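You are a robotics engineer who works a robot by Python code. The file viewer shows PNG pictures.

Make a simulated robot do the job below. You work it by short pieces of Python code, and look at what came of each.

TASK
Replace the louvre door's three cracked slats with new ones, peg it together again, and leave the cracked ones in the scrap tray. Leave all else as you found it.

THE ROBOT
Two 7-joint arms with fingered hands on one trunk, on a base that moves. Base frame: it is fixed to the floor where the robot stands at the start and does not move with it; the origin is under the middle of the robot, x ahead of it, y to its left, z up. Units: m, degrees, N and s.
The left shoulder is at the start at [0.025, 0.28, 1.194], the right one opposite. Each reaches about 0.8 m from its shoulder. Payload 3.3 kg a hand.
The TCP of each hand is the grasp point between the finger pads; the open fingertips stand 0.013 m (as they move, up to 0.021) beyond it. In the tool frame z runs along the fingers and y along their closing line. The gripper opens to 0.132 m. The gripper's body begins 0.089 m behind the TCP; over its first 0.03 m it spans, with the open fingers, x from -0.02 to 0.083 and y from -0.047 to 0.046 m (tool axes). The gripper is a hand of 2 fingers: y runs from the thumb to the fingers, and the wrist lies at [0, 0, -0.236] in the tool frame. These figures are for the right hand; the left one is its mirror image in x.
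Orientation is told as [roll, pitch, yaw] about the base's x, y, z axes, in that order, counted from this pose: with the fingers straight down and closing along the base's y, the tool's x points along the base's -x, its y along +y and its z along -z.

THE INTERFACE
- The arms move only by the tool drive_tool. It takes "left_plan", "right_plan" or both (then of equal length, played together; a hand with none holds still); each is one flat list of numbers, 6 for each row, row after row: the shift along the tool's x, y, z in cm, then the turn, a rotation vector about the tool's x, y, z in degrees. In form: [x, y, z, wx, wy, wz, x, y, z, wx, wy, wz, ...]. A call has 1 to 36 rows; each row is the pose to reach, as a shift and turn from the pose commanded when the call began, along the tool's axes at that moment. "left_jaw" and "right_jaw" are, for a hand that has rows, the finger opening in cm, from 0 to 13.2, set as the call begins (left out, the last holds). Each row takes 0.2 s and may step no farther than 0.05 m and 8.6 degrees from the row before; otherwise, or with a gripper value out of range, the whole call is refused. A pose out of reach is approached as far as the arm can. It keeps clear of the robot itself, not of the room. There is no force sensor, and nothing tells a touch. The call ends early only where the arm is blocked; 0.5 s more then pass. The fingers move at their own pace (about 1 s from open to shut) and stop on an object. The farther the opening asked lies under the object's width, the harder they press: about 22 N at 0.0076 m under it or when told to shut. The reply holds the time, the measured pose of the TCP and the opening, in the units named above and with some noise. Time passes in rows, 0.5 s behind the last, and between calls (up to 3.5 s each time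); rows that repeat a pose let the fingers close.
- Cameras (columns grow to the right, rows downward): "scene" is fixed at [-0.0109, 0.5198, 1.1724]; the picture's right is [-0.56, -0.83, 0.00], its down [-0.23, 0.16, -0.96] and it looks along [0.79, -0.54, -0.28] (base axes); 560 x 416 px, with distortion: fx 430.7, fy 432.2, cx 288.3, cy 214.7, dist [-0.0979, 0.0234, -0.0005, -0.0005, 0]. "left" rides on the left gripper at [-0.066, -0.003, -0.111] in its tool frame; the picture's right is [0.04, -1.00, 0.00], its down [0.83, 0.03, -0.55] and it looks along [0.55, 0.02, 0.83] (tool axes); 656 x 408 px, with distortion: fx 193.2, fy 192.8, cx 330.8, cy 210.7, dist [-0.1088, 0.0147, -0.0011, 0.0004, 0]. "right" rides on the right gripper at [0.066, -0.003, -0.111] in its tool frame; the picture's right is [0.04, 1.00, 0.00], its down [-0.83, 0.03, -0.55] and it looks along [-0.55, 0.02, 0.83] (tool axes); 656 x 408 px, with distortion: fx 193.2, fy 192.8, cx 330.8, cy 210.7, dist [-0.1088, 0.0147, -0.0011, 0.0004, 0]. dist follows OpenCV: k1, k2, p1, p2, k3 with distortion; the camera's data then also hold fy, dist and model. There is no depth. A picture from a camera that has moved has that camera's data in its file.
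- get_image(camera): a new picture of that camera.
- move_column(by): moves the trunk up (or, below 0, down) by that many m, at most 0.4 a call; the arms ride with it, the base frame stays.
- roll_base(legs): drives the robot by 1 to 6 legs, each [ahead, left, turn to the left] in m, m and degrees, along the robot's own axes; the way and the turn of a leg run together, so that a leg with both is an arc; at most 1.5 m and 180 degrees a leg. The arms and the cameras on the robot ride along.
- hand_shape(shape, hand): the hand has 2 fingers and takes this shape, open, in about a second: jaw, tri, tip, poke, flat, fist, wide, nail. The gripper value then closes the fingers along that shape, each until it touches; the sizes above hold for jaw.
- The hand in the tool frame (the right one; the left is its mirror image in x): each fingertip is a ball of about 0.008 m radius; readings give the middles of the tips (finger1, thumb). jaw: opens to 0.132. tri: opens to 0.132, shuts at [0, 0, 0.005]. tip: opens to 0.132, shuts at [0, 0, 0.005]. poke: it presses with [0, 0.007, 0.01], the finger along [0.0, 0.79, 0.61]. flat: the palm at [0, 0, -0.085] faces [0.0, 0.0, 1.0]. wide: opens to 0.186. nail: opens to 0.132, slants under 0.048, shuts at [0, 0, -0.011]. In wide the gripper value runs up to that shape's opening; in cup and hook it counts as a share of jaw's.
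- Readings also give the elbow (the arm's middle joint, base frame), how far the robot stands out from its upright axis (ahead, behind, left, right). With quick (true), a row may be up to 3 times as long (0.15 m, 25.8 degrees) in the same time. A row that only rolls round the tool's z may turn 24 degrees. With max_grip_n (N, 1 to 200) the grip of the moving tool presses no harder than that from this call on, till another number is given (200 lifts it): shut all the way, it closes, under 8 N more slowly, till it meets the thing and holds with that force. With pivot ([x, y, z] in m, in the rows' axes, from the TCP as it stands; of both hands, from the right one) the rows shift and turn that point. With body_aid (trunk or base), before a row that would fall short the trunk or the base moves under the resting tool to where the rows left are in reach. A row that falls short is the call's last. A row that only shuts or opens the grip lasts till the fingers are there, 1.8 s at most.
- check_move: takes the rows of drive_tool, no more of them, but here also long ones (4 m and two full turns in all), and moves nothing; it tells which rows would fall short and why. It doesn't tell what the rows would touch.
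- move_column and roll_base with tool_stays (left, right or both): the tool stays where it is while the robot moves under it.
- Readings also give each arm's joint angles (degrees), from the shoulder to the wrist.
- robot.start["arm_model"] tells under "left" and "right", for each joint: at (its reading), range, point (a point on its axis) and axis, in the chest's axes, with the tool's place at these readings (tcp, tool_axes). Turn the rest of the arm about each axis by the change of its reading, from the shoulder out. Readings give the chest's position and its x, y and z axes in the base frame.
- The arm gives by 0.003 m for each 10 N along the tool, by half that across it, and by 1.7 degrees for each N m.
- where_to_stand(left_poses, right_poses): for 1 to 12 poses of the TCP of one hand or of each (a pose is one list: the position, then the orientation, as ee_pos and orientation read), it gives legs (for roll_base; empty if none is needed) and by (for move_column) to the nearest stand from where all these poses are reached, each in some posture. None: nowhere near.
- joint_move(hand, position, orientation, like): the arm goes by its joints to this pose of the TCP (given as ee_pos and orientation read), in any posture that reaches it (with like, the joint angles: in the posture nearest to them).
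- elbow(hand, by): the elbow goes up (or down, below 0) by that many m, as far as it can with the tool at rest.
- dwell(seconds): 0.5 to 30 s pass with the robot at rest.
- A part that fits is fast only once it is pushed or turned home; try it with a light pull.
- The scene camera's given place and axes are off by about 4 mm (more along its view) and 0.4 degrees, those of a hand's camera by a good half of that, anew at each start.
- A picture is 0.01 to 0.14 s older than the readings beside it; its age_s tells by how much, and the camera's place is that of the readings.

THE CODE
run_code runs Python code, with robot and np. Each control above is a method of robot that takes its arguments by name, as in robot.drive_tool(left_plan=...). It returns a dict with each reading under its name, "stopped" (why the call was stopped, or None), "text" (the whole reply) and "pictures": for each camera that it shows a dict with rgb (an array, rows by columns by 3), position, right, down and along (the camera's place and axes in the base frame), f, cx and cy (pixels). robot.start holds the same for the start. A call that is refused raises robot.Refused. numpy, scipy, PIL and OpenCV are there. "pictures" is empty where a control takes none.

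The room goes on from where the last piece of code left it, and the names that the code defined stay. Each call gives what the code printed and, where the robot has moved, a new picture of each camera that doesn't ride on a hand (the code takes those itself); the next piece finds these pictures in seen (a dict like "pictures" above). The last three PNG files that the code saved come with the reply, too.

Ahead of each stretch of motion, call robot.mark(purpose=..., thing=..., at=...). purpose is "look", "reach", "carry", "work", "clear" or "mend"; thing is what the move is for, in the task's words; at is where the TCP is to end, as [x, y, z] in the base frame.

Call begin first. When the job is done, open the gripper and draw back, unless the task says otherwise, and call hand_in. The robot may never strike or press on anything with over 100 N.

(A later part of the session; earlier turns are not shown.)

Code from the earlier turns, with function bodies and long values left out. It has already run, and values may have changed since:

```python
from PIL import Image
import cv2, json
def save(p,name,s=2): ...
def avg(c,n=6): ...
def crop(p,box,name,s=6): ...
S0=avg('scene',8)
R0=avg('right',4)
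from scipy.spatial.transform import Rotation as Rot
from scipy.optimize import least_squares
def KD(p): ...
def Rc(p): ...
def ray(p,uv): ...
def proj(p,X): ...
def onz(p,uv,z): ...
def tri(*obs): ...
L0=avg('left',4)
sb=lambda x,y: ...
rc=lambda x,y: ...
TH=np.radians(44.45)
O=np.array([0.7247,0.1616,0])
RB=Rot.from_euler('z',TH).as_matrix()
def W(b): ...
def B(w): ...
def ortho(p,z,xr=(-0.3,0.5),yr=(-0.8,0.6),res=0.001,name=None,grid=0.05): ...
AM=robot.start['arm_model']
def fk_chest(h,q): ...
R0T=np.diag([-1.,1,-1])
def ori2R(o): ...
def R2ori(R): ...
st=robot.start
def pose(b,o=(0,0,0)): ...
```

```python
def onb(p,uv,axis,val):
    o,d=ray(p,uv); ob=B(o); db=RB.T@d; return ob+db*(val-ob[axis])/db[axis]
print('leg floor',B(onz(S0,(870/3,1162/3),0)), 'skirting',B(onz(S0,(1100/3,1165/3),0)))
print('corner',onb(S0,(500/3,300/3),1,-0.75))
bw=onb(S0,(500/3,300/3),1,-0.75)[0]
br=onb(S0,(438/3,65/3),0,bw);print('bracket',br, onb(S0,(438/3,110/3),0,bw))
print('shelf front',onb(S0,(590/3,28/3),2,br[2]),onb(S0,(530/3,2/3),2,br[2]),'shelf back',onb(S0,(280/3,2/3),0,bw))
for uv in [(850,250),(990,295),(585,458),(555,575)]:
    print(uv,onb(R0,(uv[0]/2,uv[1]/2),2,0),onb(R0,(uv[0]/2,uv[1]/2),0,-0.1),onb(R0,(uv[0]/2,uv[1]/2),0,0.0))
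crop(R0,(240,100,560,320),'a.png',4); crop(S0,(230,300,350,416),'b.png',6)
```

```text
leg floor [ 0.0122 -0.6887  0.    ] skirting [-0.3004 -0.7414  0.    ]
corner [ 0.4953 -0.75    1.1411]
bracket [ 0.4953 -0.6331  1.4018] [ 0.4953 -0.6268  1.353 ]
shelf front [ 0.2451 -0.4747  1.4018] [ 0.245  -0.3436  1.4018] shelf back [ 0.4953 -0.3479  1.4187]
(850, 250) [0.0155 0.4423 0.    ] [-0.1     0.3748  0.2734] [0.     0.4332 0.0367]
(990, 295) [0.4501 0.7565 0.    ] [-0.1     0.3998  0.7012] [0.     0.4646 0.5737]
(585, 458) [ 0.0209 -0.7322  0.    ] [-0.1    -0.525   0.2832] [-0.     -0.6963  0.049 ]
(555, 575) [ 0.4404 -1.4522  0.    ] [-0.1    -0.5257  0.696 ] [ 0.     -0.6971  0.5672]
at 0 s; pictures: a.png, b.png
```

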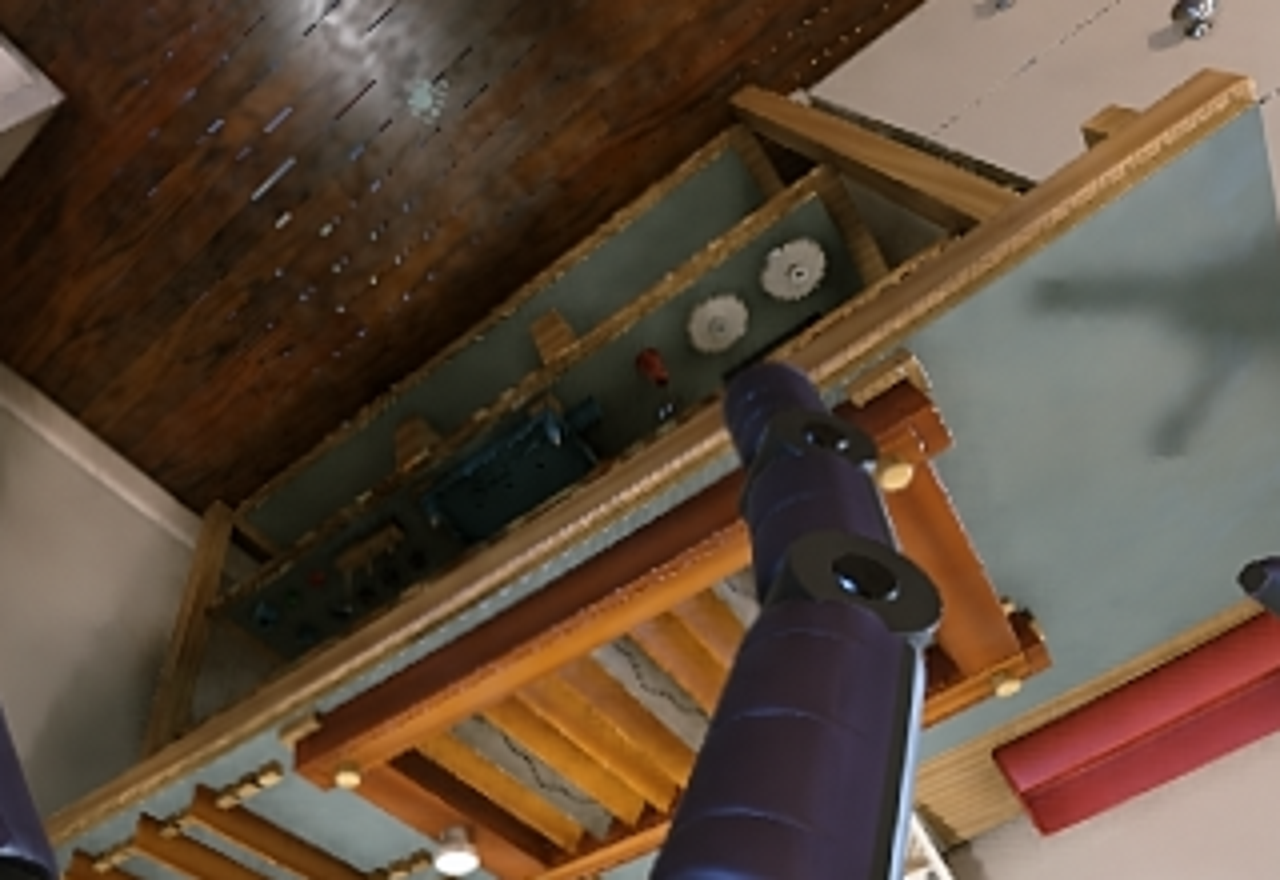

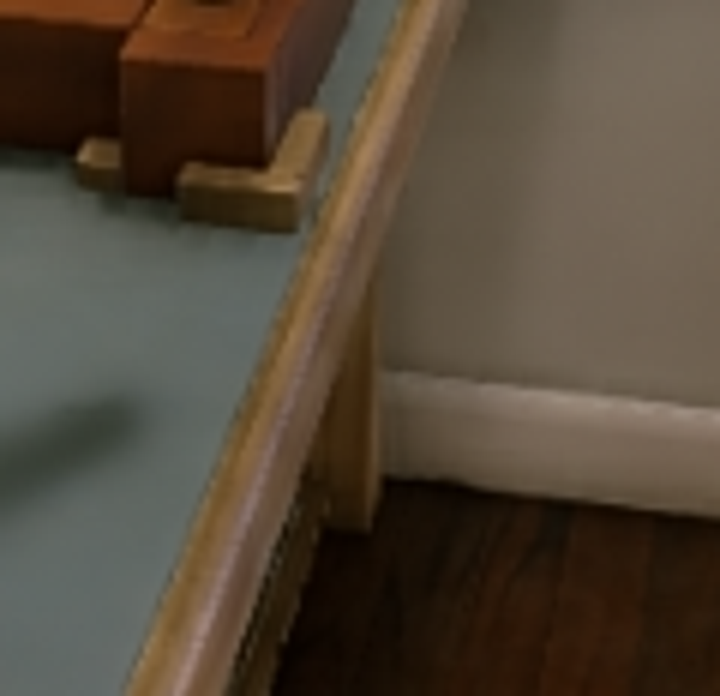

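```python
ST=dict(robot.start)
def upd(r):
    for k,v in r.items():
        if k not in('pictures',): ST[k]=v
    return r
def twist_to(b,head=44.45):
    x,y,h=ST['robot x, y, heading']; w=W([b[0],b[1],0])
    d=Rot.from_euler('z',-h,degrees=True).apply([w[0]-x,w[1]-y,0]); th=np.radians(head-h)
    s=np.sinc(th/2/np.pi); a=Rot.from_euler('z',-th/2).apply(d)/s
    return [float(a[0]),float(a[1]),float(np.degrees(th))]
leg=twist_to([-0.45,0.10]); print(leg)
robot.mark(purpose='reach',thing='louvre door',at=[float(v) for v in W([-0.11,0.02,1.09])])
r=upd(robot.roll_base(legs=[leg])); print(r['text'])
x,y,h=ST['robot x, y, heading']; print(B([x,y,0]))
R1=avg('right',4); L1=avg('left',4)
save(R1,'a.png',2); save(L1,'b.png',2)
```

```text
[0.2831924946814263, -0.2071562914239458, 44.45]
clock: 2.8
left_ee_pos: [0.4161, 0.4319, 1.0485]
left_orientation: [0.0, 0.0, 44.3]
left_grip_width: 0.1318
left_shape: jaw
left_fingertips: [[-0.0005, 0.0741, 0.0051], [-0.0001, -0.0748, 0.0049]]
left_joint angles: [131.4, 32.3, -119.7, 90.6, -83.8, 32.7, -128.7]
left_elbow: [0.2113, 0.3791, 1.348]
right_ee_pos: [0.626, 0.0994, 1.0894]
right_orientation: [-0.2, 0.2, 44.2]
right_grip_width: 0.132
right_shape: jaw
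right_fingertips: [[-0.0006, 0.0737, 0.005], [-0.0001, -0.0739, 0.0049]]
right_joint angles: [131.9, 4.0, -96.6, 93.7, -83.8, 39.9, 89.5]
right_elbow: [0.6989, -0.1042, 1.3802]
trunk travel left (down, up): [-0.475, 0.286]
robot x, y, heading: [0.3325, -0.0809, 44.2]
stands out: [0.51, 0.311, 0.492, 0.339]
chest position: [0.337, -0.0741, 1.1929]
chest axes: [[0.7162, 0.6973, -0.0294], [-0.6976, 0.7165, -0.0012], [0.0202, 0.0213, 0.9996]]
[-0.4498  0.1015  0.    ]
at 3 s; pictures: scene, a.png, b.png
```

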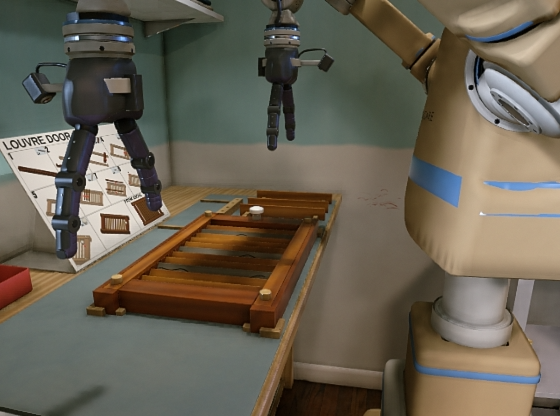

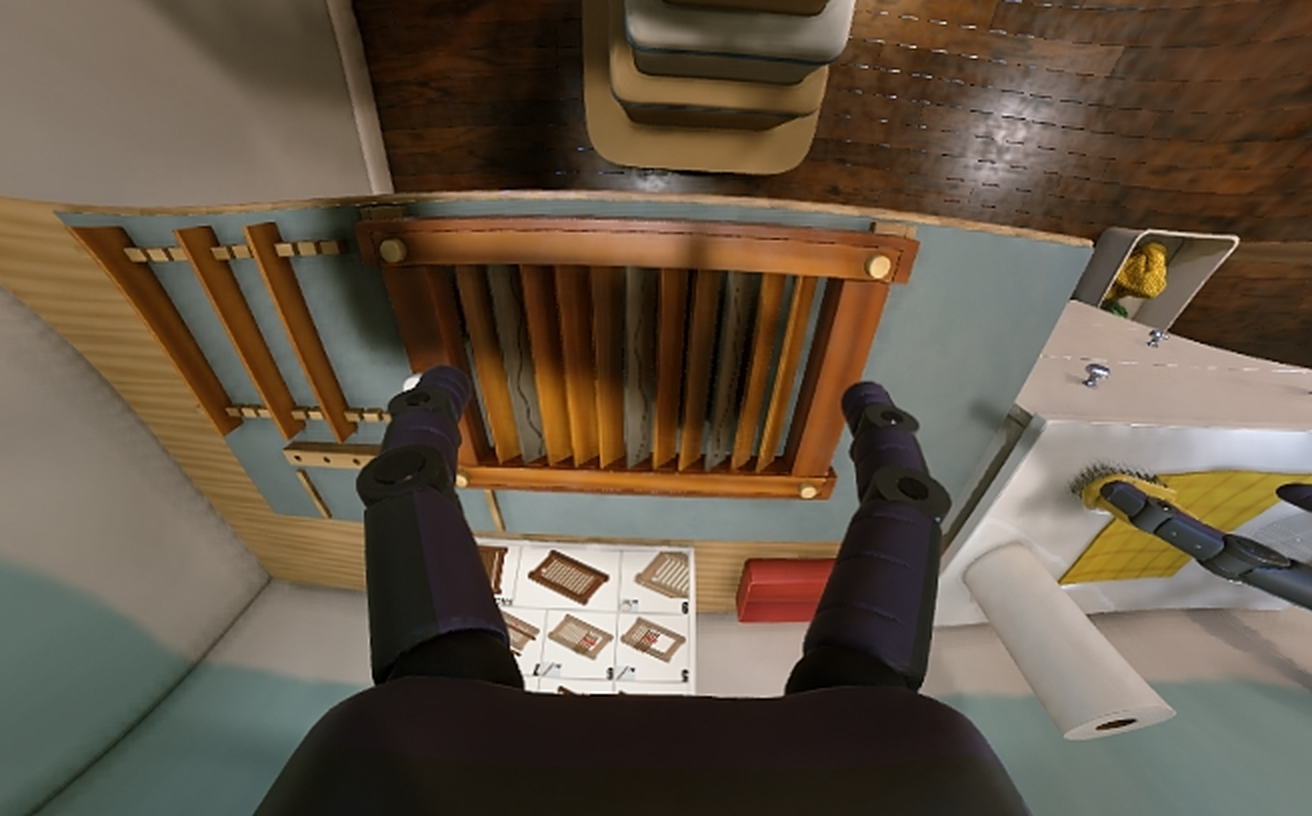

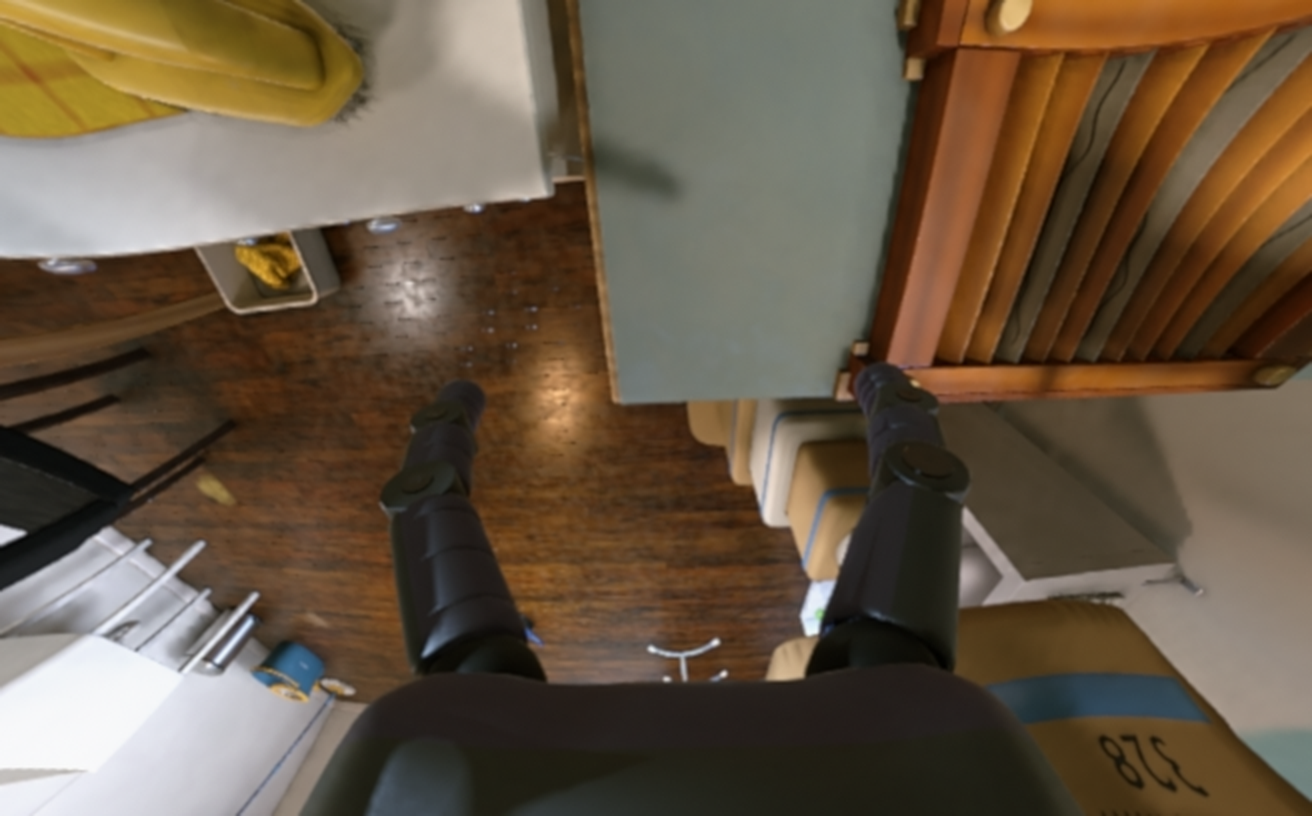

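```python
ortho(R1,0.866,xr=(-0.18,0.2),yr=(-0.3,0.28),res=0.0004,name='a.png',grid=0.05)
ortho(R1,0.83,xr=(-0.18,0.5),yr=(-0.65,0.5),res=0.0008,name='b.png',grid=0.05)
ortho(L1,0.866,xr=(-0.18,0.2),yr=(-0.3,0.28),res=0.0004,name='c.png',grid=0.05)
print(B(R1['position']),B(L1['position']))
```

```text
[-0.1807  0.0218  1.2025] [0.0337 0.4054 1.1594]
at 3 s; pictures: a.png, b.png, c.png
```

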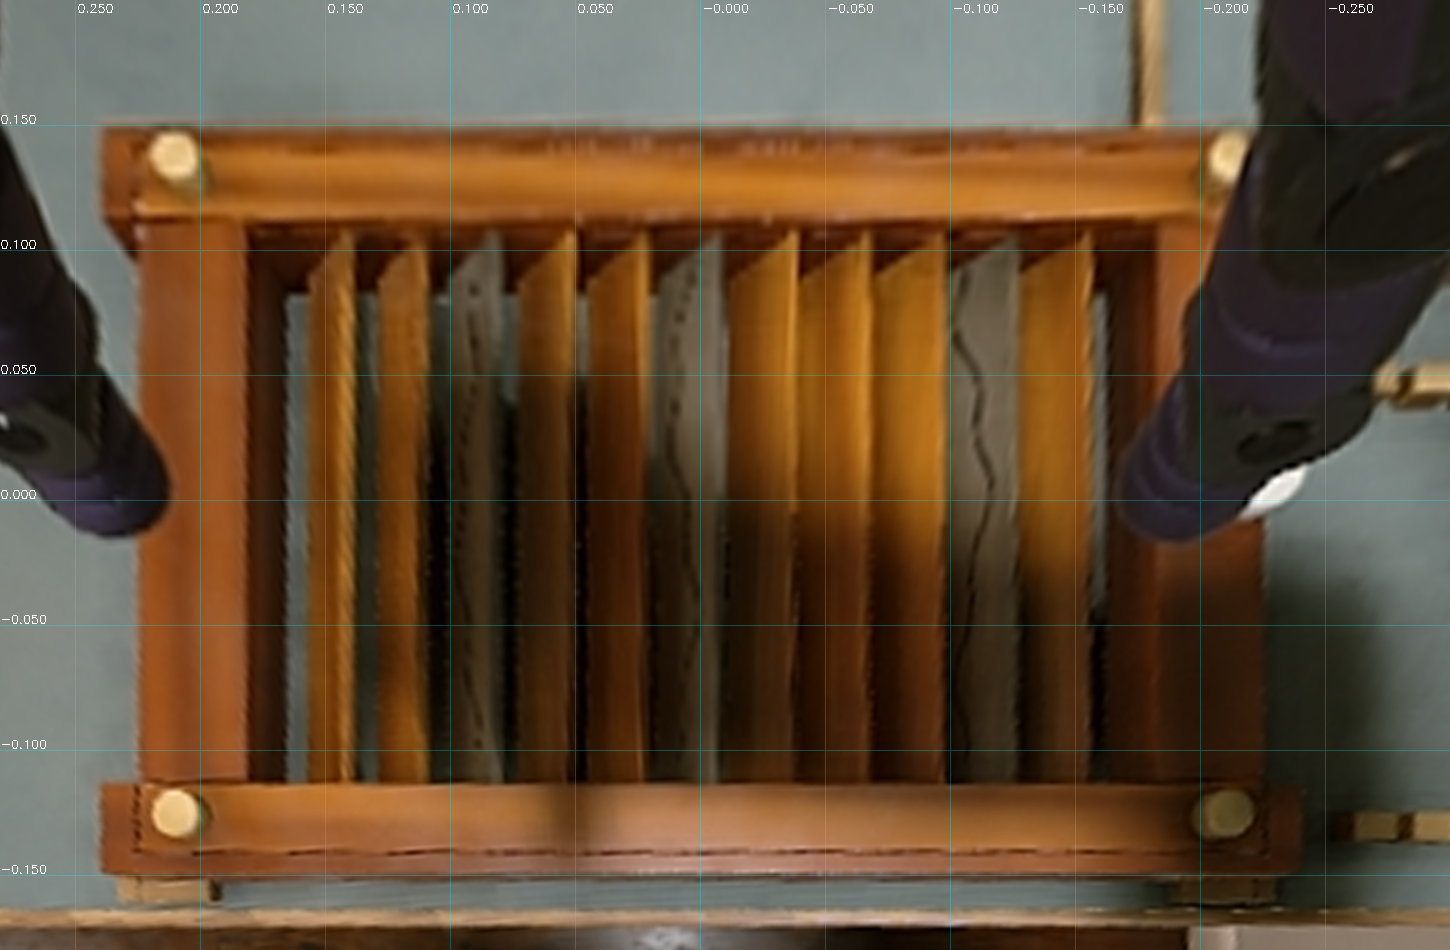

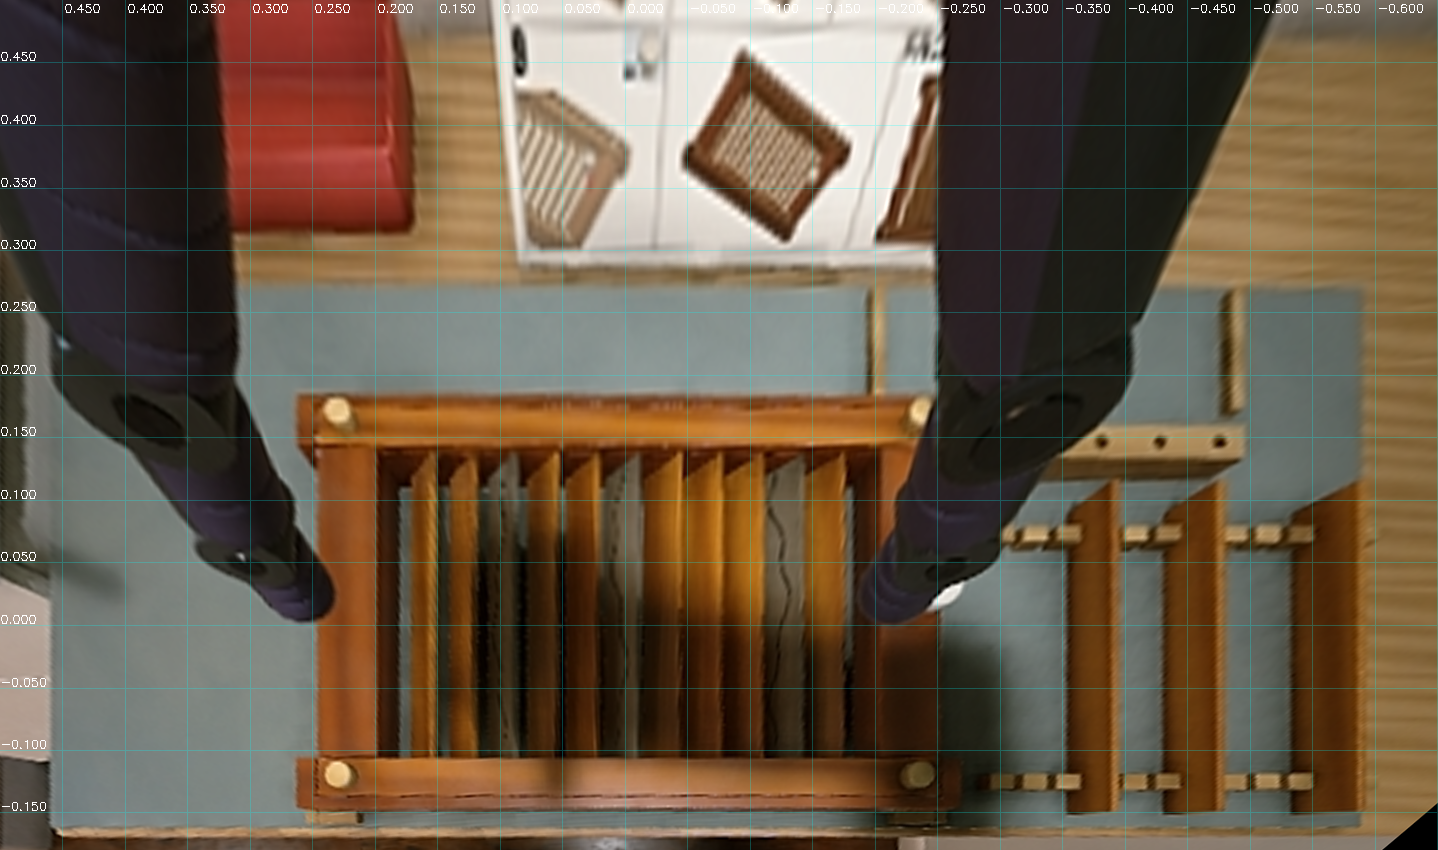

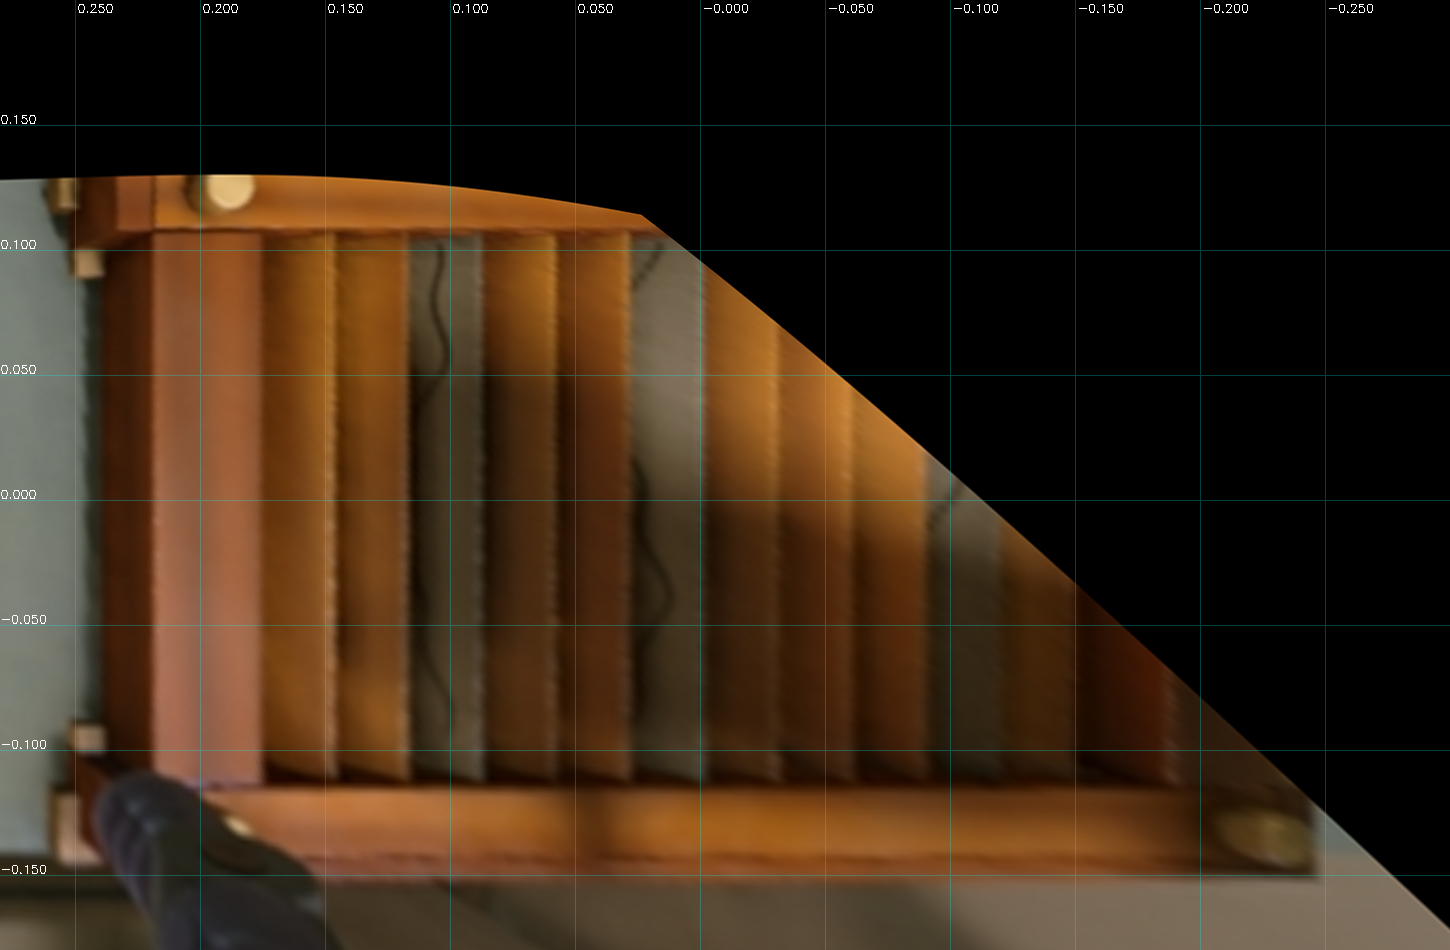

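```python
S1=avg('scene',6)
def opx(col,row,z,xr,yr,res,p):  # ortho pixel -> image pixel
    return proj(p,W([xr[1]-row*res,yr[1]-col*res,z]))[0]
a=lambda c,r,p=R1: opx(c,r,0.866,(-0.18,0.2),(-0.3,0.28),0.0004,p)
b=lambda c,r,p=R1: opx(c,r,0.83,(-0.18,0.5),(-0.65,0.5),0.0008,p)
def T(n,*o):
    X,e=tri(*o); print(n,B(X),e); return B(X)
T('pegNL',(R1,a(175,812)),(R0,rc(897,197)),(L0,(806/2-.5,158/2-.5)),(S0,sb(1113,668)))
T('pegFL',(R1,a(174,153)),(R0,rc(1007,407)),(L1,a(231,188,L1)),(S0,sb(220,578)))
T('pegNR',(R1,a(1226,814)),(R0,rc(347,499)),(S0,sb(1366,224)))
T('stile far inner-left top',(R1,a(104,217)),(L1,a(117,230,L1)),(S0,sb(200,686)))
T('rail far right top',(R1,a(246,222)),(L1,a(262,233,L1)))
T('rail near right top',(R1,a(247,780)),(L1,a(262,785,L1)))
T('stile near outer-left top',(R1,a(103,872)),(S0,sb(1165,790)))
T('stile near inner-left top',(R1,a(101,784)),(S0,sb(1022,777)))
T('strip near outer-left',(R1,a(136,851)),(S0,sb(1148,757)))
T('hole4',(R1,b(1219,442)),(S0,sb(944,116)))
T('hole3',(R1,b(1160,442)),(S0,sb(916,139)))
T('hole2',(R1,b(1101,442)),(S0,sb(886,163)))
T('slat3 near top',(R1,b(1360,812)),(S0,sb(1511,86)))
T('slat3 far top',(R1,b(1360,482)),(S0,sb(1062,62)))
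T('slat2 near top',(R1,b(1222,810)),(S0,sb(1488,131)))
T('slat2 far top',(R1,b(1222,481)),(S0,sb(1009,108)))
T('slat1 near top',(R1,b(1115,810)),(S0,sb(1468,172)))
T('slat1 far top',(R1,b(1115,481)),(S0,sb(961,143)))
for by in (0.22,0.26): print('chest',onb(S1,(440,275),1,by),onb(S1,(405,215),1,0.0),onb(S1,(462,185),1,by))
crop(S1,(230,270,310,345),'a.png',14); crop(S1,(190,180,345,240),'b.png',10);crop(R0,(250,280,370,350),'c.png',12)
```

```text
pegNL [-0.1266  0.2014  0.8821] [[0.1, 0.5], [0.0, 1.1], [-1.0, 0.4], [1.8, 1.0]]
pegFL [0.1224 0.2017 0.8826] [[0.3, -0.2], [0.4, 1.1], [-0.4, -3.4], [2.7, 1.1]]
pegNR [-0.127  -0.2005  0.8807] [[0.0, 0.7], [0.3, 0.8], [1.0, 0.9]]
stile far inner-left top [0.1095 0.2365 0.8704] [[0.3, 0.1], [-0.0, -2.7], [2.0, 0.1]]
rail far right top [0.1059 0.1791 0.8714] [[0.1, -0.2], [0.4, -0.4]]
rail near right top [-0.1124  0.1789  0.8703] [[-0.2, 0.3], [-0.2, 0.3]]
stile near outer-left top [-0.1473  0.2365  0.8703] [[-0.1, 1.2], [1.3, 0.3]]
stile near inner-left top [-0.1124  0.2375  0.8702] [[-0.0, 1.2], [1.4, 0.4]]
strip near outer-left [-0.1395  0.2229  0.8711] [[-0.1, 0.9], [1.0, 0.2]]
hole4 [ 0.1288 -0.4457  0.853 ] [[0.1, 0.8], [0.6, 0.4]]
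hole3 [ 0.1294 -0.4024  0.8521] [[0.1, 0.7], [0.5, 0.3]]
hole2 [ 0.1298 -0.3584  0.8515] [[0.1, 0.7], [0.5, 0.3]]
slat3 near top [-0.1503 -0.5344  0.8624] [[1.7, 1.4], [0.7, -0.1]]
slat3 far top [ 0.0913 -0.5362  0.8625] [[0.1, 0.8], [0.6, 0.3]]
slat2 near top [-0.1493 -0.4316  0.864 ] [[0.7, 1.0], [0.6, -0.0]]
slat2 far top [ 0.0918 -0.4358  0.8617] [[0.1, 0.6], [0.4, 0.2]]
slat1 near top [-0.1492 -0.3532  0.8646] [[0.6, 1.1], [0.7, -0.0]]
slat1 far top [ 0.0907 -0.355   0.8641] [[0.1, 0.8], [0.6, 0.4]]
chest [-0.3697  0.22    0.938 ] [-0.3348  0.      0.9564] [-0.3847  0.22    1.0608]
chest [-0.3628  0.26    0.9551] [-0.3348  0.      0.9564] [-0.3766  0.26    1.0689]
at 3 s; pictures: a.png, b.png, c.png
```

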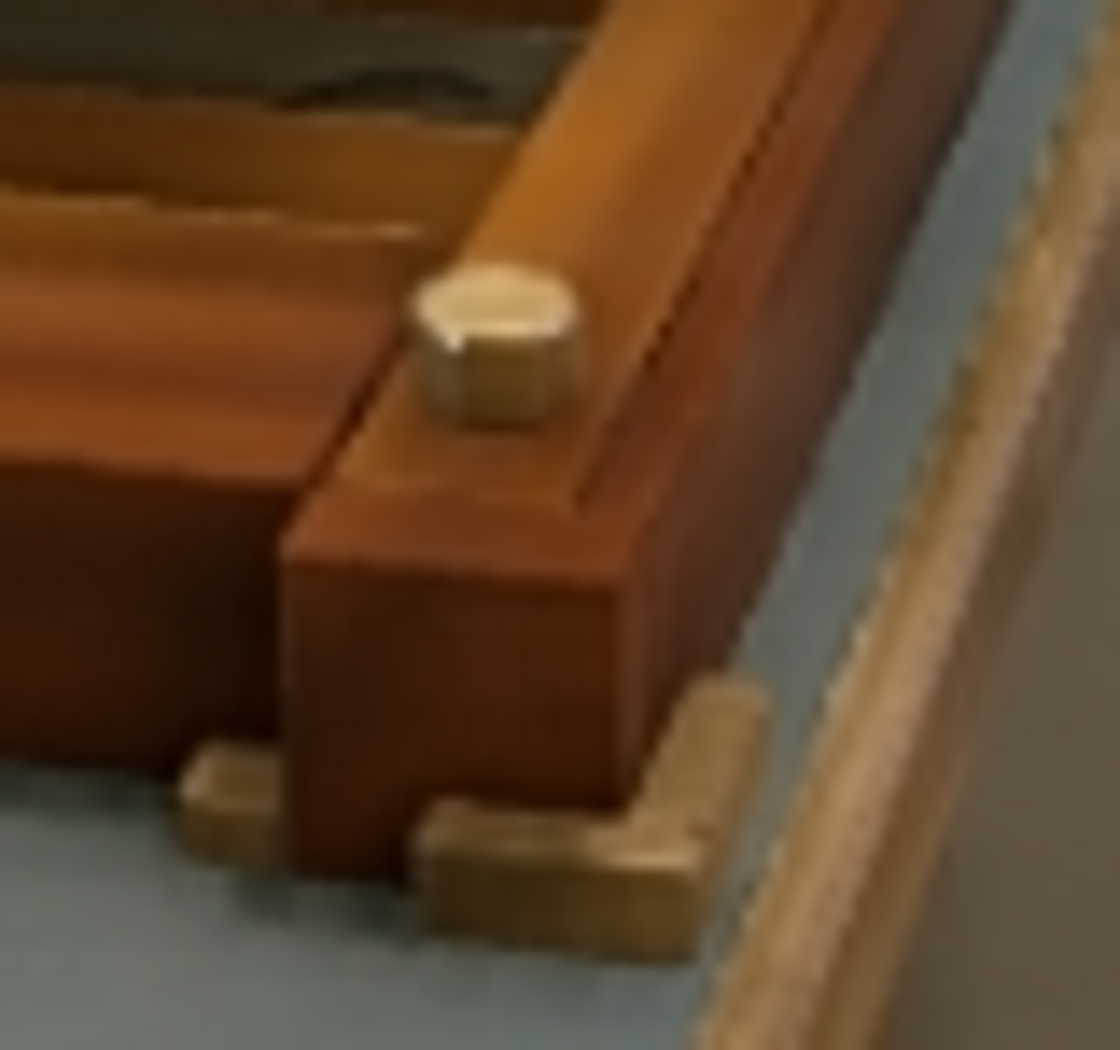

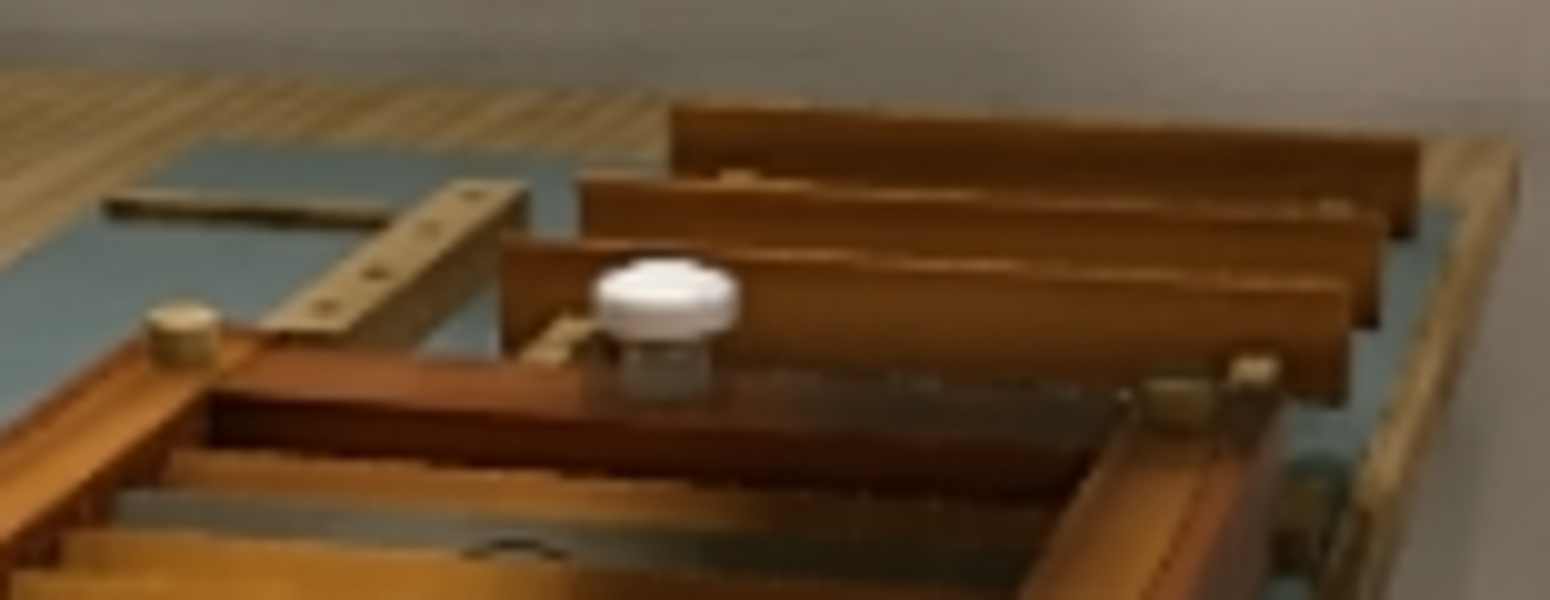

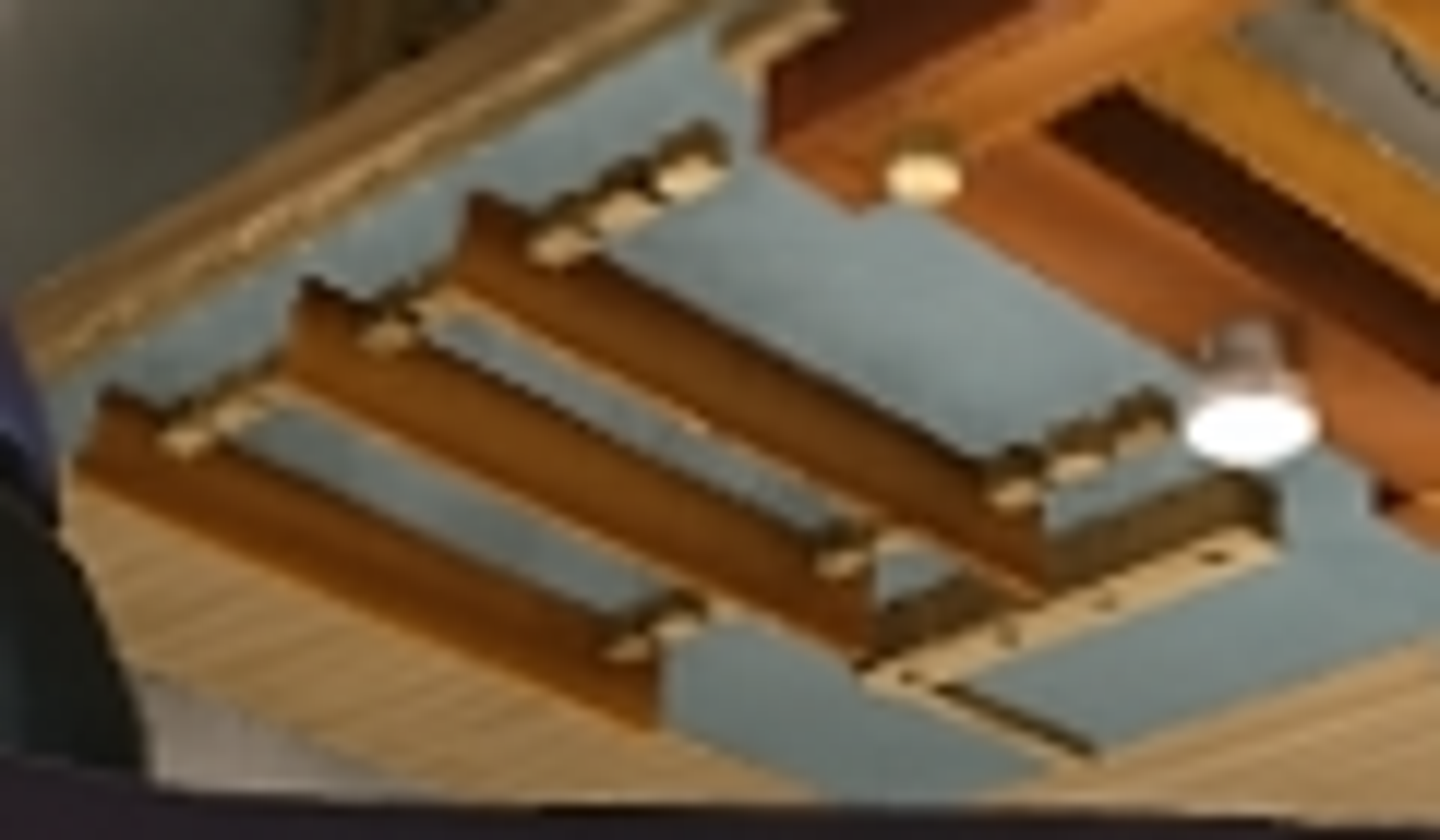

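```python
def ik(h,pc,Rc_,q0,wreg=0.0):
    rg=np.array(AM[h]['range']); mid=rg.mean(1); half=(rg[:,1]-rg[:,0])/2
    def f(q):
        p,R,_=fk_chest(h,q)
        return np.r_[(p-pc)*1000,Rot.from_matrix(R@Rc_.T).as_rotvec()*300,0.3*((q-mid)/half)**3]
    s=least_squares(f,np.clip(q0,rg[:,0]+.1,rg[:,1]-.1),bounds=(rg[:,0],rg[:,1]),max_nfev=60)
    return s.x,np.linalg.norm(s.fun[:6])
def chest_of(bx,by,hd,dz=0):
    Rz=Rot.from_euler('z',hd,degrees=True).as_matrix()
    return np.array([bx,by,0])+Rz@np.array([0.0135,0,1.1925+dz]),Rz@Rot.from_euler('y',1.7,degrees=True).as_matrix()
def test(stand,targets,h='right',q0=None):
    c,C=chest_of(*stand); print('stand',stand)
    for n,b_,o in targets:
        R=ori2R(o) if np.ndim(o)==1 else o
        q,e=ik(h,C.T@(np.array(b_)-c),C.T@R,np.array(q0 if q0 is not None else ST[h+'_joint angles']))
        el=C@fk_chest(h,q)[2][3]+c
        print('  %-8s err %.1f'%(n,e),np.round(q),np.round(el,2))
tg=[('NL',[-0.127,0.2,0.885],(0,0,45)),('FL',[0.123,0.2,0.885],(0,0,30)),('NR',[-0.127,-0.2,0.885],(0,0,0)),('FR',[0.123,-0.2,0.885],(0,0,0)),
('h1',[0.129,-0.315,0.867],(0,0,0)),('h4',[0.129,-0.446,0.867],(0,0,0)),('nstrip',[-0.127,0,0.875],(0,0,90)),('fstrip',[0.125,0,0.875],(0,0,90)),('rest',[0.2,-0.33,0.845],(0,0,90)),
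('new3',[-0.03,-0.535,0.86],(0,0,0)),('s3',[0,0.09,0.86],(35,0,0)),('s10',[0,-0.12,0.86],(35,0,0))]
print(ori2R((35,0,0)))
for s in [(-0.36,0.16,12,0),(-0.36,0.16,12,0.08),(-0.38,0,0,0)]: test(s,tg)
```

```text
[[-1.      0.      0.    ]
 [ 0.      0.8192  0.5736]
 [ 0.      0.5736 -0.8192]]
stand (-0.36, 0.16, 12, 0)
  NL       err 0.0 [ 112.  -14. -108.  112.  -62.   10.   92.] [-0.04  0.04  1.28]
  FL       err 0.0 [ 101.  -17. -128.   41.  -68.   36.   44.] [-0.03  0.05  1.22]
  NR       err 39.7 [ 141.   87. -147.  144.  -84.   -0.   68.] [-0.18 -0.38  1.2 ]
  FR       err 0.0 [ 113.   55. -126.   89.  -72.   12.   44.] [-0.05 -0.29  1.24]
  h1       err 0.0 [ 107.   62. -123.   68.  -74.   14.   18.] [-0.07 -0.32  1.22]
  h4       err 5.3 [  93.   51. -147.   19.  -65.   52.   -8.] [-0.04 -0.28  1.17]
  nstrip   err 23.2 [ 130.   -1. -147.  144.  -25.   -7.   39.] [-0.04 -0.04  1.36]
  fstrip   err 0.0 [ 107.   25. -122.   88.  -65.   15.  -16.] [ 0.01 -0.15  1.25]
  rest     err 2.7 [  91.   36. -147.   21.  -59.   51.  -78.] [-0.   -0.22  1.16]
  new3     err 0.0 [  95.   84. -109.   34.  -82.   13.  -37.] [-0.16 -0.38  1.19]
  s3       err 0.0 [ 75.  53. -89. 123. -50.  -8.  74.] [-0.04 -0.28  1.13]
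  s10      err 0.0 [ 47.  87. -63. 115. -53.  18.  40.] [-0.18 -0.38  1.17]
stand (-0.36, 0.16, 12, 0.08)
  NL       err 0.0 [  94.  -16. -114.  104.  -66.   -3.   85.] [-0.03  0.05  1.27]
  FL       err 0.0 [  91.  -20. -140.   36.  -55.   38.   50.] [-0.04  0.06  1.25]
  NR       err 2.5 [ 115.   85. -147.  144.  -67.  -25.   65.] [-0.17 -0.38  1.27]
  FR       err 0.0 [  93.   55. -115.   82.  -67.    4.   40.] [-0.04 -0.29  1.27]
  h1       err 0.0 [  86.   60. -110.   60.  -67.   10.   14.] [-0.06 -0.31  1.25]
  h4       err 3.3 [  74.   48. -147.   11.  -41.   60.   11.] [-0.04 -0.27  1.19]
  nstrip   err 0.0 [  94.   16. -127.  141.  -63.  -26.   40.] [ 0.02 -0.11  1.27]
  fstrip   err 0.0 [  93.   25. -117.   79.  -64.    6.  -22.] [ 0.02 -0.15  1.27]
  rest     err 7.8 [  77.   35. -147.   15.  -42.   53.  -65.] [-0.01 -0.21  1.19]
  new3     err 0.0 [  75.   80. -118.   39.  -56.   31.  -18.] [-0.15 -0.37  1.24]
  s3       err 0.0 [  68.   49. -100.  112.  -36.  -10.   61.] [-0.04 -0.27  1.18]
  s10      err 0.0 [ 50.  80. -82. 105. -41.  15.  33.] [-0.15 -0.37  1.22]
stand (-0.38, 0, 0, 0)
  NL       err 100.8 [ 92. -23. -92.  80. -74.  -1.  58.] [-0.09 -0.14  1.19]
  FL       err 144.0 [  97.  -23. -109.   47.  -59.   15.   47.] [-0.09 -0.14  1.21]
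  NR       err 0.0 [ 109.   25. -113.  139.  -68.   -1.  111.] [-0.09 -0.38  1.27]
  FR       err 0.0 [ 100.    7. -116.   52.  -75.   22.   46.] [-0.06 -0.29  1.22]
  h1       err 0.0 [  98.   20. -118.   51.  -74.   21.   33.] [-0.07 -0.36  1.21]
  h4       err 0.0 [  97.   24. -136.   33.  -68.   38.   15.] [-0.08 -0.38  1.2 ]
  nstrip   err 0.0 [ 109.  -15. -110.  106.  -62.   10.   30.] [-0.09 -0.18  1.27]
  fstrip   err 29.2 [ 105.  -23. -147.   45.  -39.   48.   -3.] [-0.09 -0.15  1.23]
  rest     err 24.5 [  92.    6. -147.   23.  -55.   49.  -54.] [-0.06 -0.3   1.17]
  new3     err 0.0 [ 108.   69. -121.   85.  -75.    7.   16.] [-0.23 -0.55  1.21]
  s3       err 0.0 [ 80.   4. -93.  82. -50.  -2.  74.] [-0.06 -0.27  1.13]
  s10      err 0.0 [ 80.  42. -93. 104. -51.   7.  61.] [-0.12 -0.45  1.15]
at 3 s; pictures: none, as the robot has not moved
```

```python
T('sink corner',(R1,(1047/2,422/2)),(L1,(550/2,192/2)))
T('brush tip',(R1,(1085/2,488/2)),(L1,(360/2,75/2)))
T('brush tip0',(L0,(278/2,375/2)),(L1,(360/2,75/2)))
T('brush handle',(L0,(165/2,425/2)),(L1,(20/2,20/2)))
print('roll base',onb(R1,(990/2,565/2),2,0.87))
crop(R1,(200,255,380,352),'a.png',8); crop(R1,(460,180,656,400),'b.png',4)
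test((-0.35,0.18,10,0),tg[:2]+[('h2',[0.129,-0.358,0.867],(0,0,0)),('h3',[0.129,-0.402,0.867],(0,0,0))]+tg[3:])
```

```text
sink corner [0.0271 0.481  0.8662] [[-0.6, 0.4], [-0.4, 1.1]]
brush tip [0.1036 0.5726 0.8954] [[0.5, -0.3], [0.3, -1.3]]
brush tip0 [0.0931 0.5854 0.8875] [[-5.0, -6.8], [-2.0, 12.1]]
brush handle [0.1124 0.6505 0.9556] [[-0.0, 7.5], [15.4, -7.4]]
roll base [0.2916 0.5558 0.87  ]
stand (-0.35, 0.18, 10, 0)
  NL       err 0.0 [ 112.  -14. -108.  116.  -61.    8.   94.] [-0.03  0.05  1.28]
  FL       err 0.0 [ 102.  -14. -122.   49.  -69.   30.   45.] [-0.02  0.05  1.23]
  h2       err 0.0 [ 103.   59. -125.   51.  -74.   20.    3.] [-0.06 -0.3   1.21]
  h3       err 0.0 [  99.   52. -138.   31.  -70.   38.   -6.] [-0.04 -0.27  1.2 ]
  FR       err 0.0 [ 112.   55. -126.   88.  -72.   13.   41.] [-0.06 -0.28  1.24]
  h1       err 0.0 [ 106.   60. -124.   64.  -74.   15.   14.] [-0.07 -0.3   1.22]
  h4       err 12.6 [  93.   50. -147.   19.  -63.   51.   -8.] [-0.04 -0.27  1.17]
  nstrip   err 30.8 [ 128.    2. -147.  144.  -27.   -7.   35.] [-0.03 -0.05  1.35]
  fstrip   err 0.0 [ 108.   26. -122.   89.  -65.   15.  -18.] [ 0.01 -0.15  1.25]
  rest     err 7.6 [  90.   36. -147.   20.  -59.   51.  -79.] [-0.   -0.21  1.16]
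  new3     err 0.0 [  98.   75. -134.   24.  -74.   35.  -36.] [-0.13 -0.35  1.18]
  s3       err 0.0 [ 77.  54. -93. 124. -48.  -6.  72.] [-0.05 -0.28  1.14]
  s10      err 0.0 [ 51.  87. -66. 113. -55.  20.  37.] [-0.18 -0.37  1.17]
at 3 s; pictures: a.png, b.png
```

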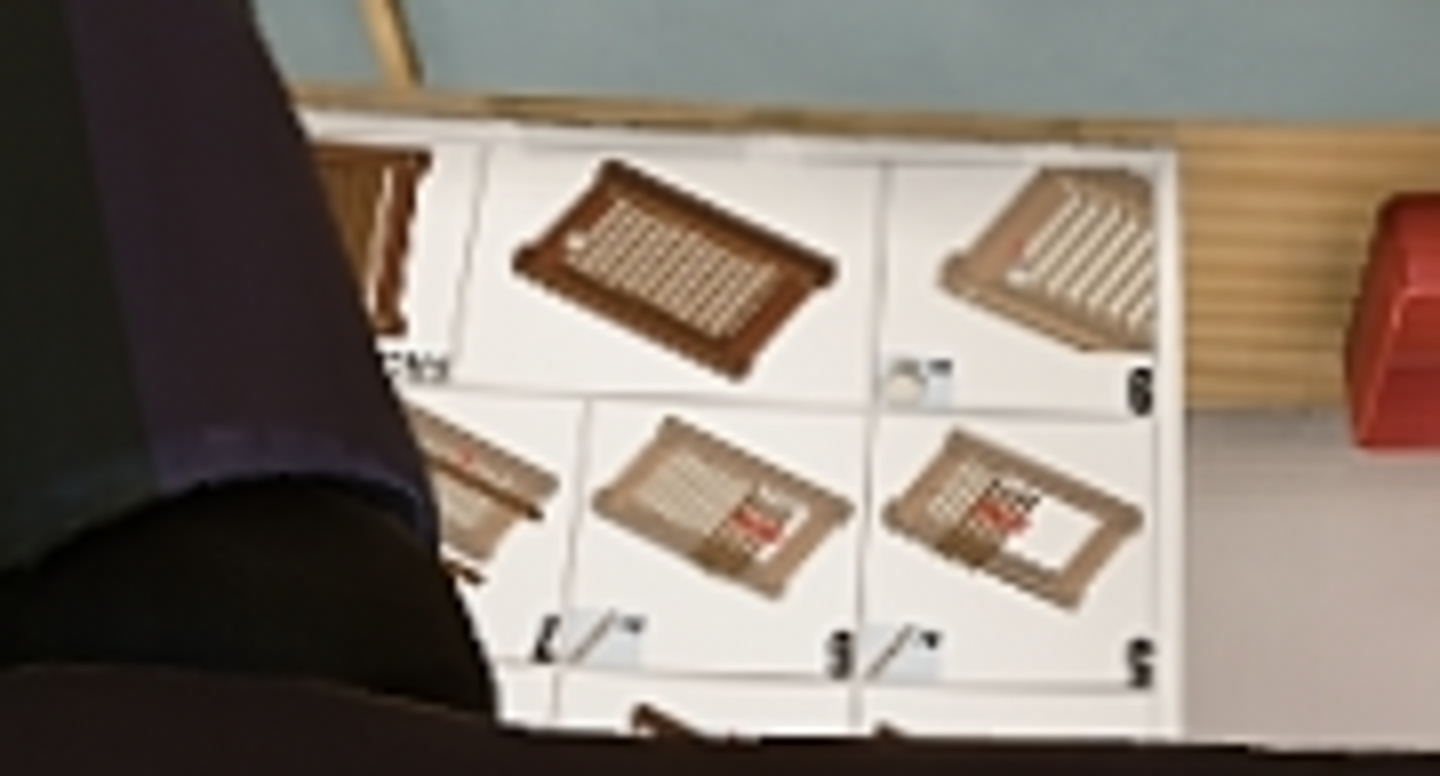

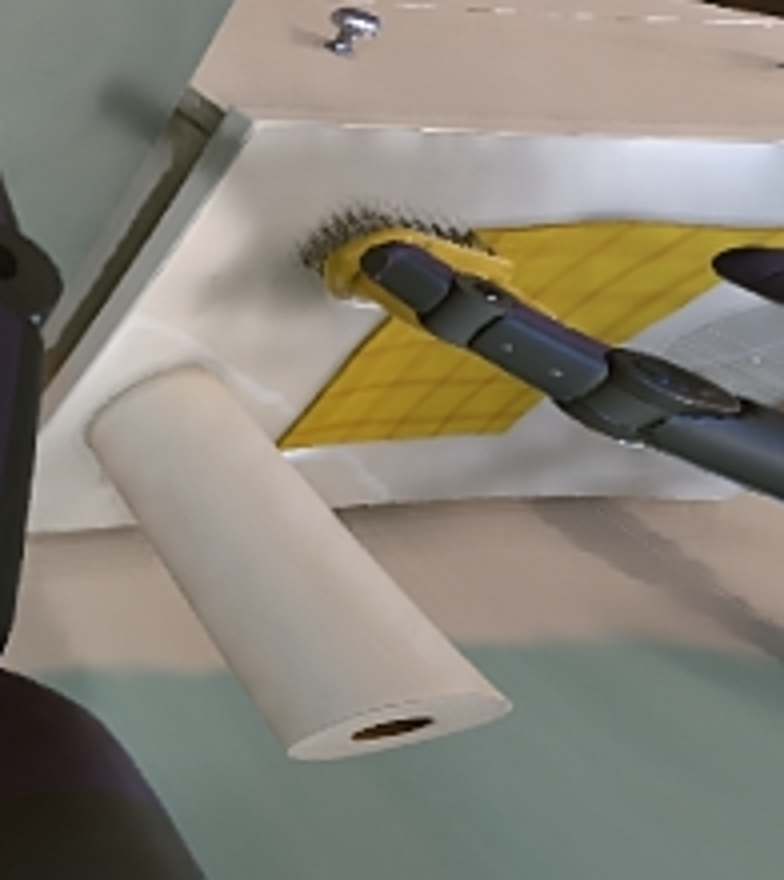

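```python
tn=[('NL',[-0.127,0.2,0.885],(0,0,45)),('NLup',[-0.127,0.2,0.93],(0,0,45)),('NR',[-0.127,-0.2,0.885],(0,0,0)),('NRup',[-0.127,-0.2,0.93],(0,0,0)),('nstrip',[-0.127,0,0.875],(0,0,90)),('nstripup',[-0.127,0,0.92],(0,0,90)),
('h1',[0.129,-0.315,0.867],(0,0,0)),('h2',[0.129,-0.358,0.867],(0,0,0))]
for s in [(-0.405,0.14,8,0),(-0.40,0.12,6,0.0),(-0.40,0.12,6,0.04),(-0.39,0.13,3,0.04)]: test(s,tn)
```

```text
stand (-0.405, 0.14, 8, 0)
  NL       err 0.0 [ 110.  -17. -110.   95.  -63.   15.   76.] [-0.1   0.01  1.27]
  NLup     err 0.0 [ 119.  -16. -108.   97.  -61.   23.   78.] [-0.11  0.01  1.31]
  NR       err 0.5 [ 135.   65. -147.  144.  -67.   -2.   78.] [-0.19 -0.37  1.27]
  NRup     err 8.4 [ 148.   65. -147.  144.  -71.   10.   78.] [-0.21 -0.38  1.29]
  nstrip   err 0.0 [ 111.   18. -117.  136.  -62.   -1.   31.] [-0.06 -0.16  1.27]
  nstripup err 0.0 [ 120.   20. -115.  139.  -61.    8.   33.] [-0.08 -0.17  1.32]
  h1       err 0.0 [  98.   38. -129.   37.  -72.   31.   11.] [-0.07 -0.26  1.2 ]
  h2       err 0.0 [  97.   35. -147.   28.  -62.   48.   11.] [-0.07 -0.25  1.19]
stand (-0.4, 0.12, 6, 0.0)
  NL       err 0.0 [ 108.  -23. -108.   87.  -66.   17.   72.] [-0.11  0.01  1.26]
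  NLup     err 0.0 [ 119.  -22. -108.   90.  -61.   25.   75.] [-0.12  0.    1.3 ]
  NR       err 0.6 [ 133.   54. -147.  144.  -59.   -3.   83.] [-0.17 -0.37  1.29]
  NRup     err 8.4 [ 144.   54. -147.  144.  -62.   10.   83.] [-0.19 -0.37  1.32]
  nstrip   err 0.0 [ 111.   12. -117.  132.  -61.    0.   31.] [-0.06 -0.16  1.28]
  nstripup err 0.0 [ 120.   14. -113.  134.  -60.    9.   33.] [-0.08 -0.17  1.32]
  h1       err 0.0 [  98.   35. -126.   40.  -73.   28.   14.] [-0.07 -0.28  1.21]
  h2       err 0.0 [  98.   33. -142.   32.  -64.   43.   13.] [-0.07 -0.27  1.2 ]
stand (-0.4, 0.12, 6, 0.04)
  NL       err 0.0 [  97.  -23. -107.   82.  -72.    7.   66.] [-0.1   0.01  1.25]
  NLup     err 0.0 [ 110.  -23. -109.   87.  -65.   18.   73.] [-0.11  0.01  1.31]
  NR       err 0.0 [ 106.   62. -124.  140.  -71.  -11.   81.] [-0.16 -0.38  1.26]
  NRup     err 1.8 [ 134.   54. -147.  144.  -59.   -1.   83.] [-0.17 -0.37  1.34]
  nstrip   err 0.0 [ 103.   11. -119.  128.  -62.   -7.   28.] [-0.05 -0.16  1.28]
  nstripup err 0.0 [ 112.   12. -116.  132.  -61.    1.   32.] [-0.06 -0.16  1.32]
  h1       err 0.0 [  91.   33. -123.   33.  -70.   27.   12.] [-0.07 -0.27  1.21]
  h2       err 0.0 [  91.   32. -142.   28.  -58.   44.   16.] [-0.07 -0.27  1.21]
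stand (-0.39, 0.13, 3, 0.04)
  NL       err 0.2 [ 88. -23. -97.  80. -84.  -2.  61.] [-0.1   0.    1.21]
  NLup     err 0.0 [ 102.  -23. -100.   86.  -76.   11.   67.] [-0.1   0.    1.28]
  NR       err 0.0 [ 106.   60. -123.  139.  -71.  -10.   78.] [-0.17 -0.38  1.26]
  NRup     err 0.0 [ 120.   60. -126.  143.  -73.   -0.   82.] [-0.18 -0.38  1.3 ]
  nstrip   err 0.0 [ 103.   10. -119.  128.  -62.   -7.   26.] [-0.06 -0.16  1.28]
  nstripup err 0.0 [ 112.   11. -116.  132.  -61.    1.   30.] [-0.07 -0.17  1.32]
  h1       err 0.0 [  92.   28. -133.   32.  -64.   35.   15.] [-0.07 -0.25  1.21]
  h2       err 1.3 [  89.   26. -147.   21.  -56.   51.   16.] [-0.07 -0.25  1.2 ]
at 3 s; pictures: none, as the robot has not moved
```

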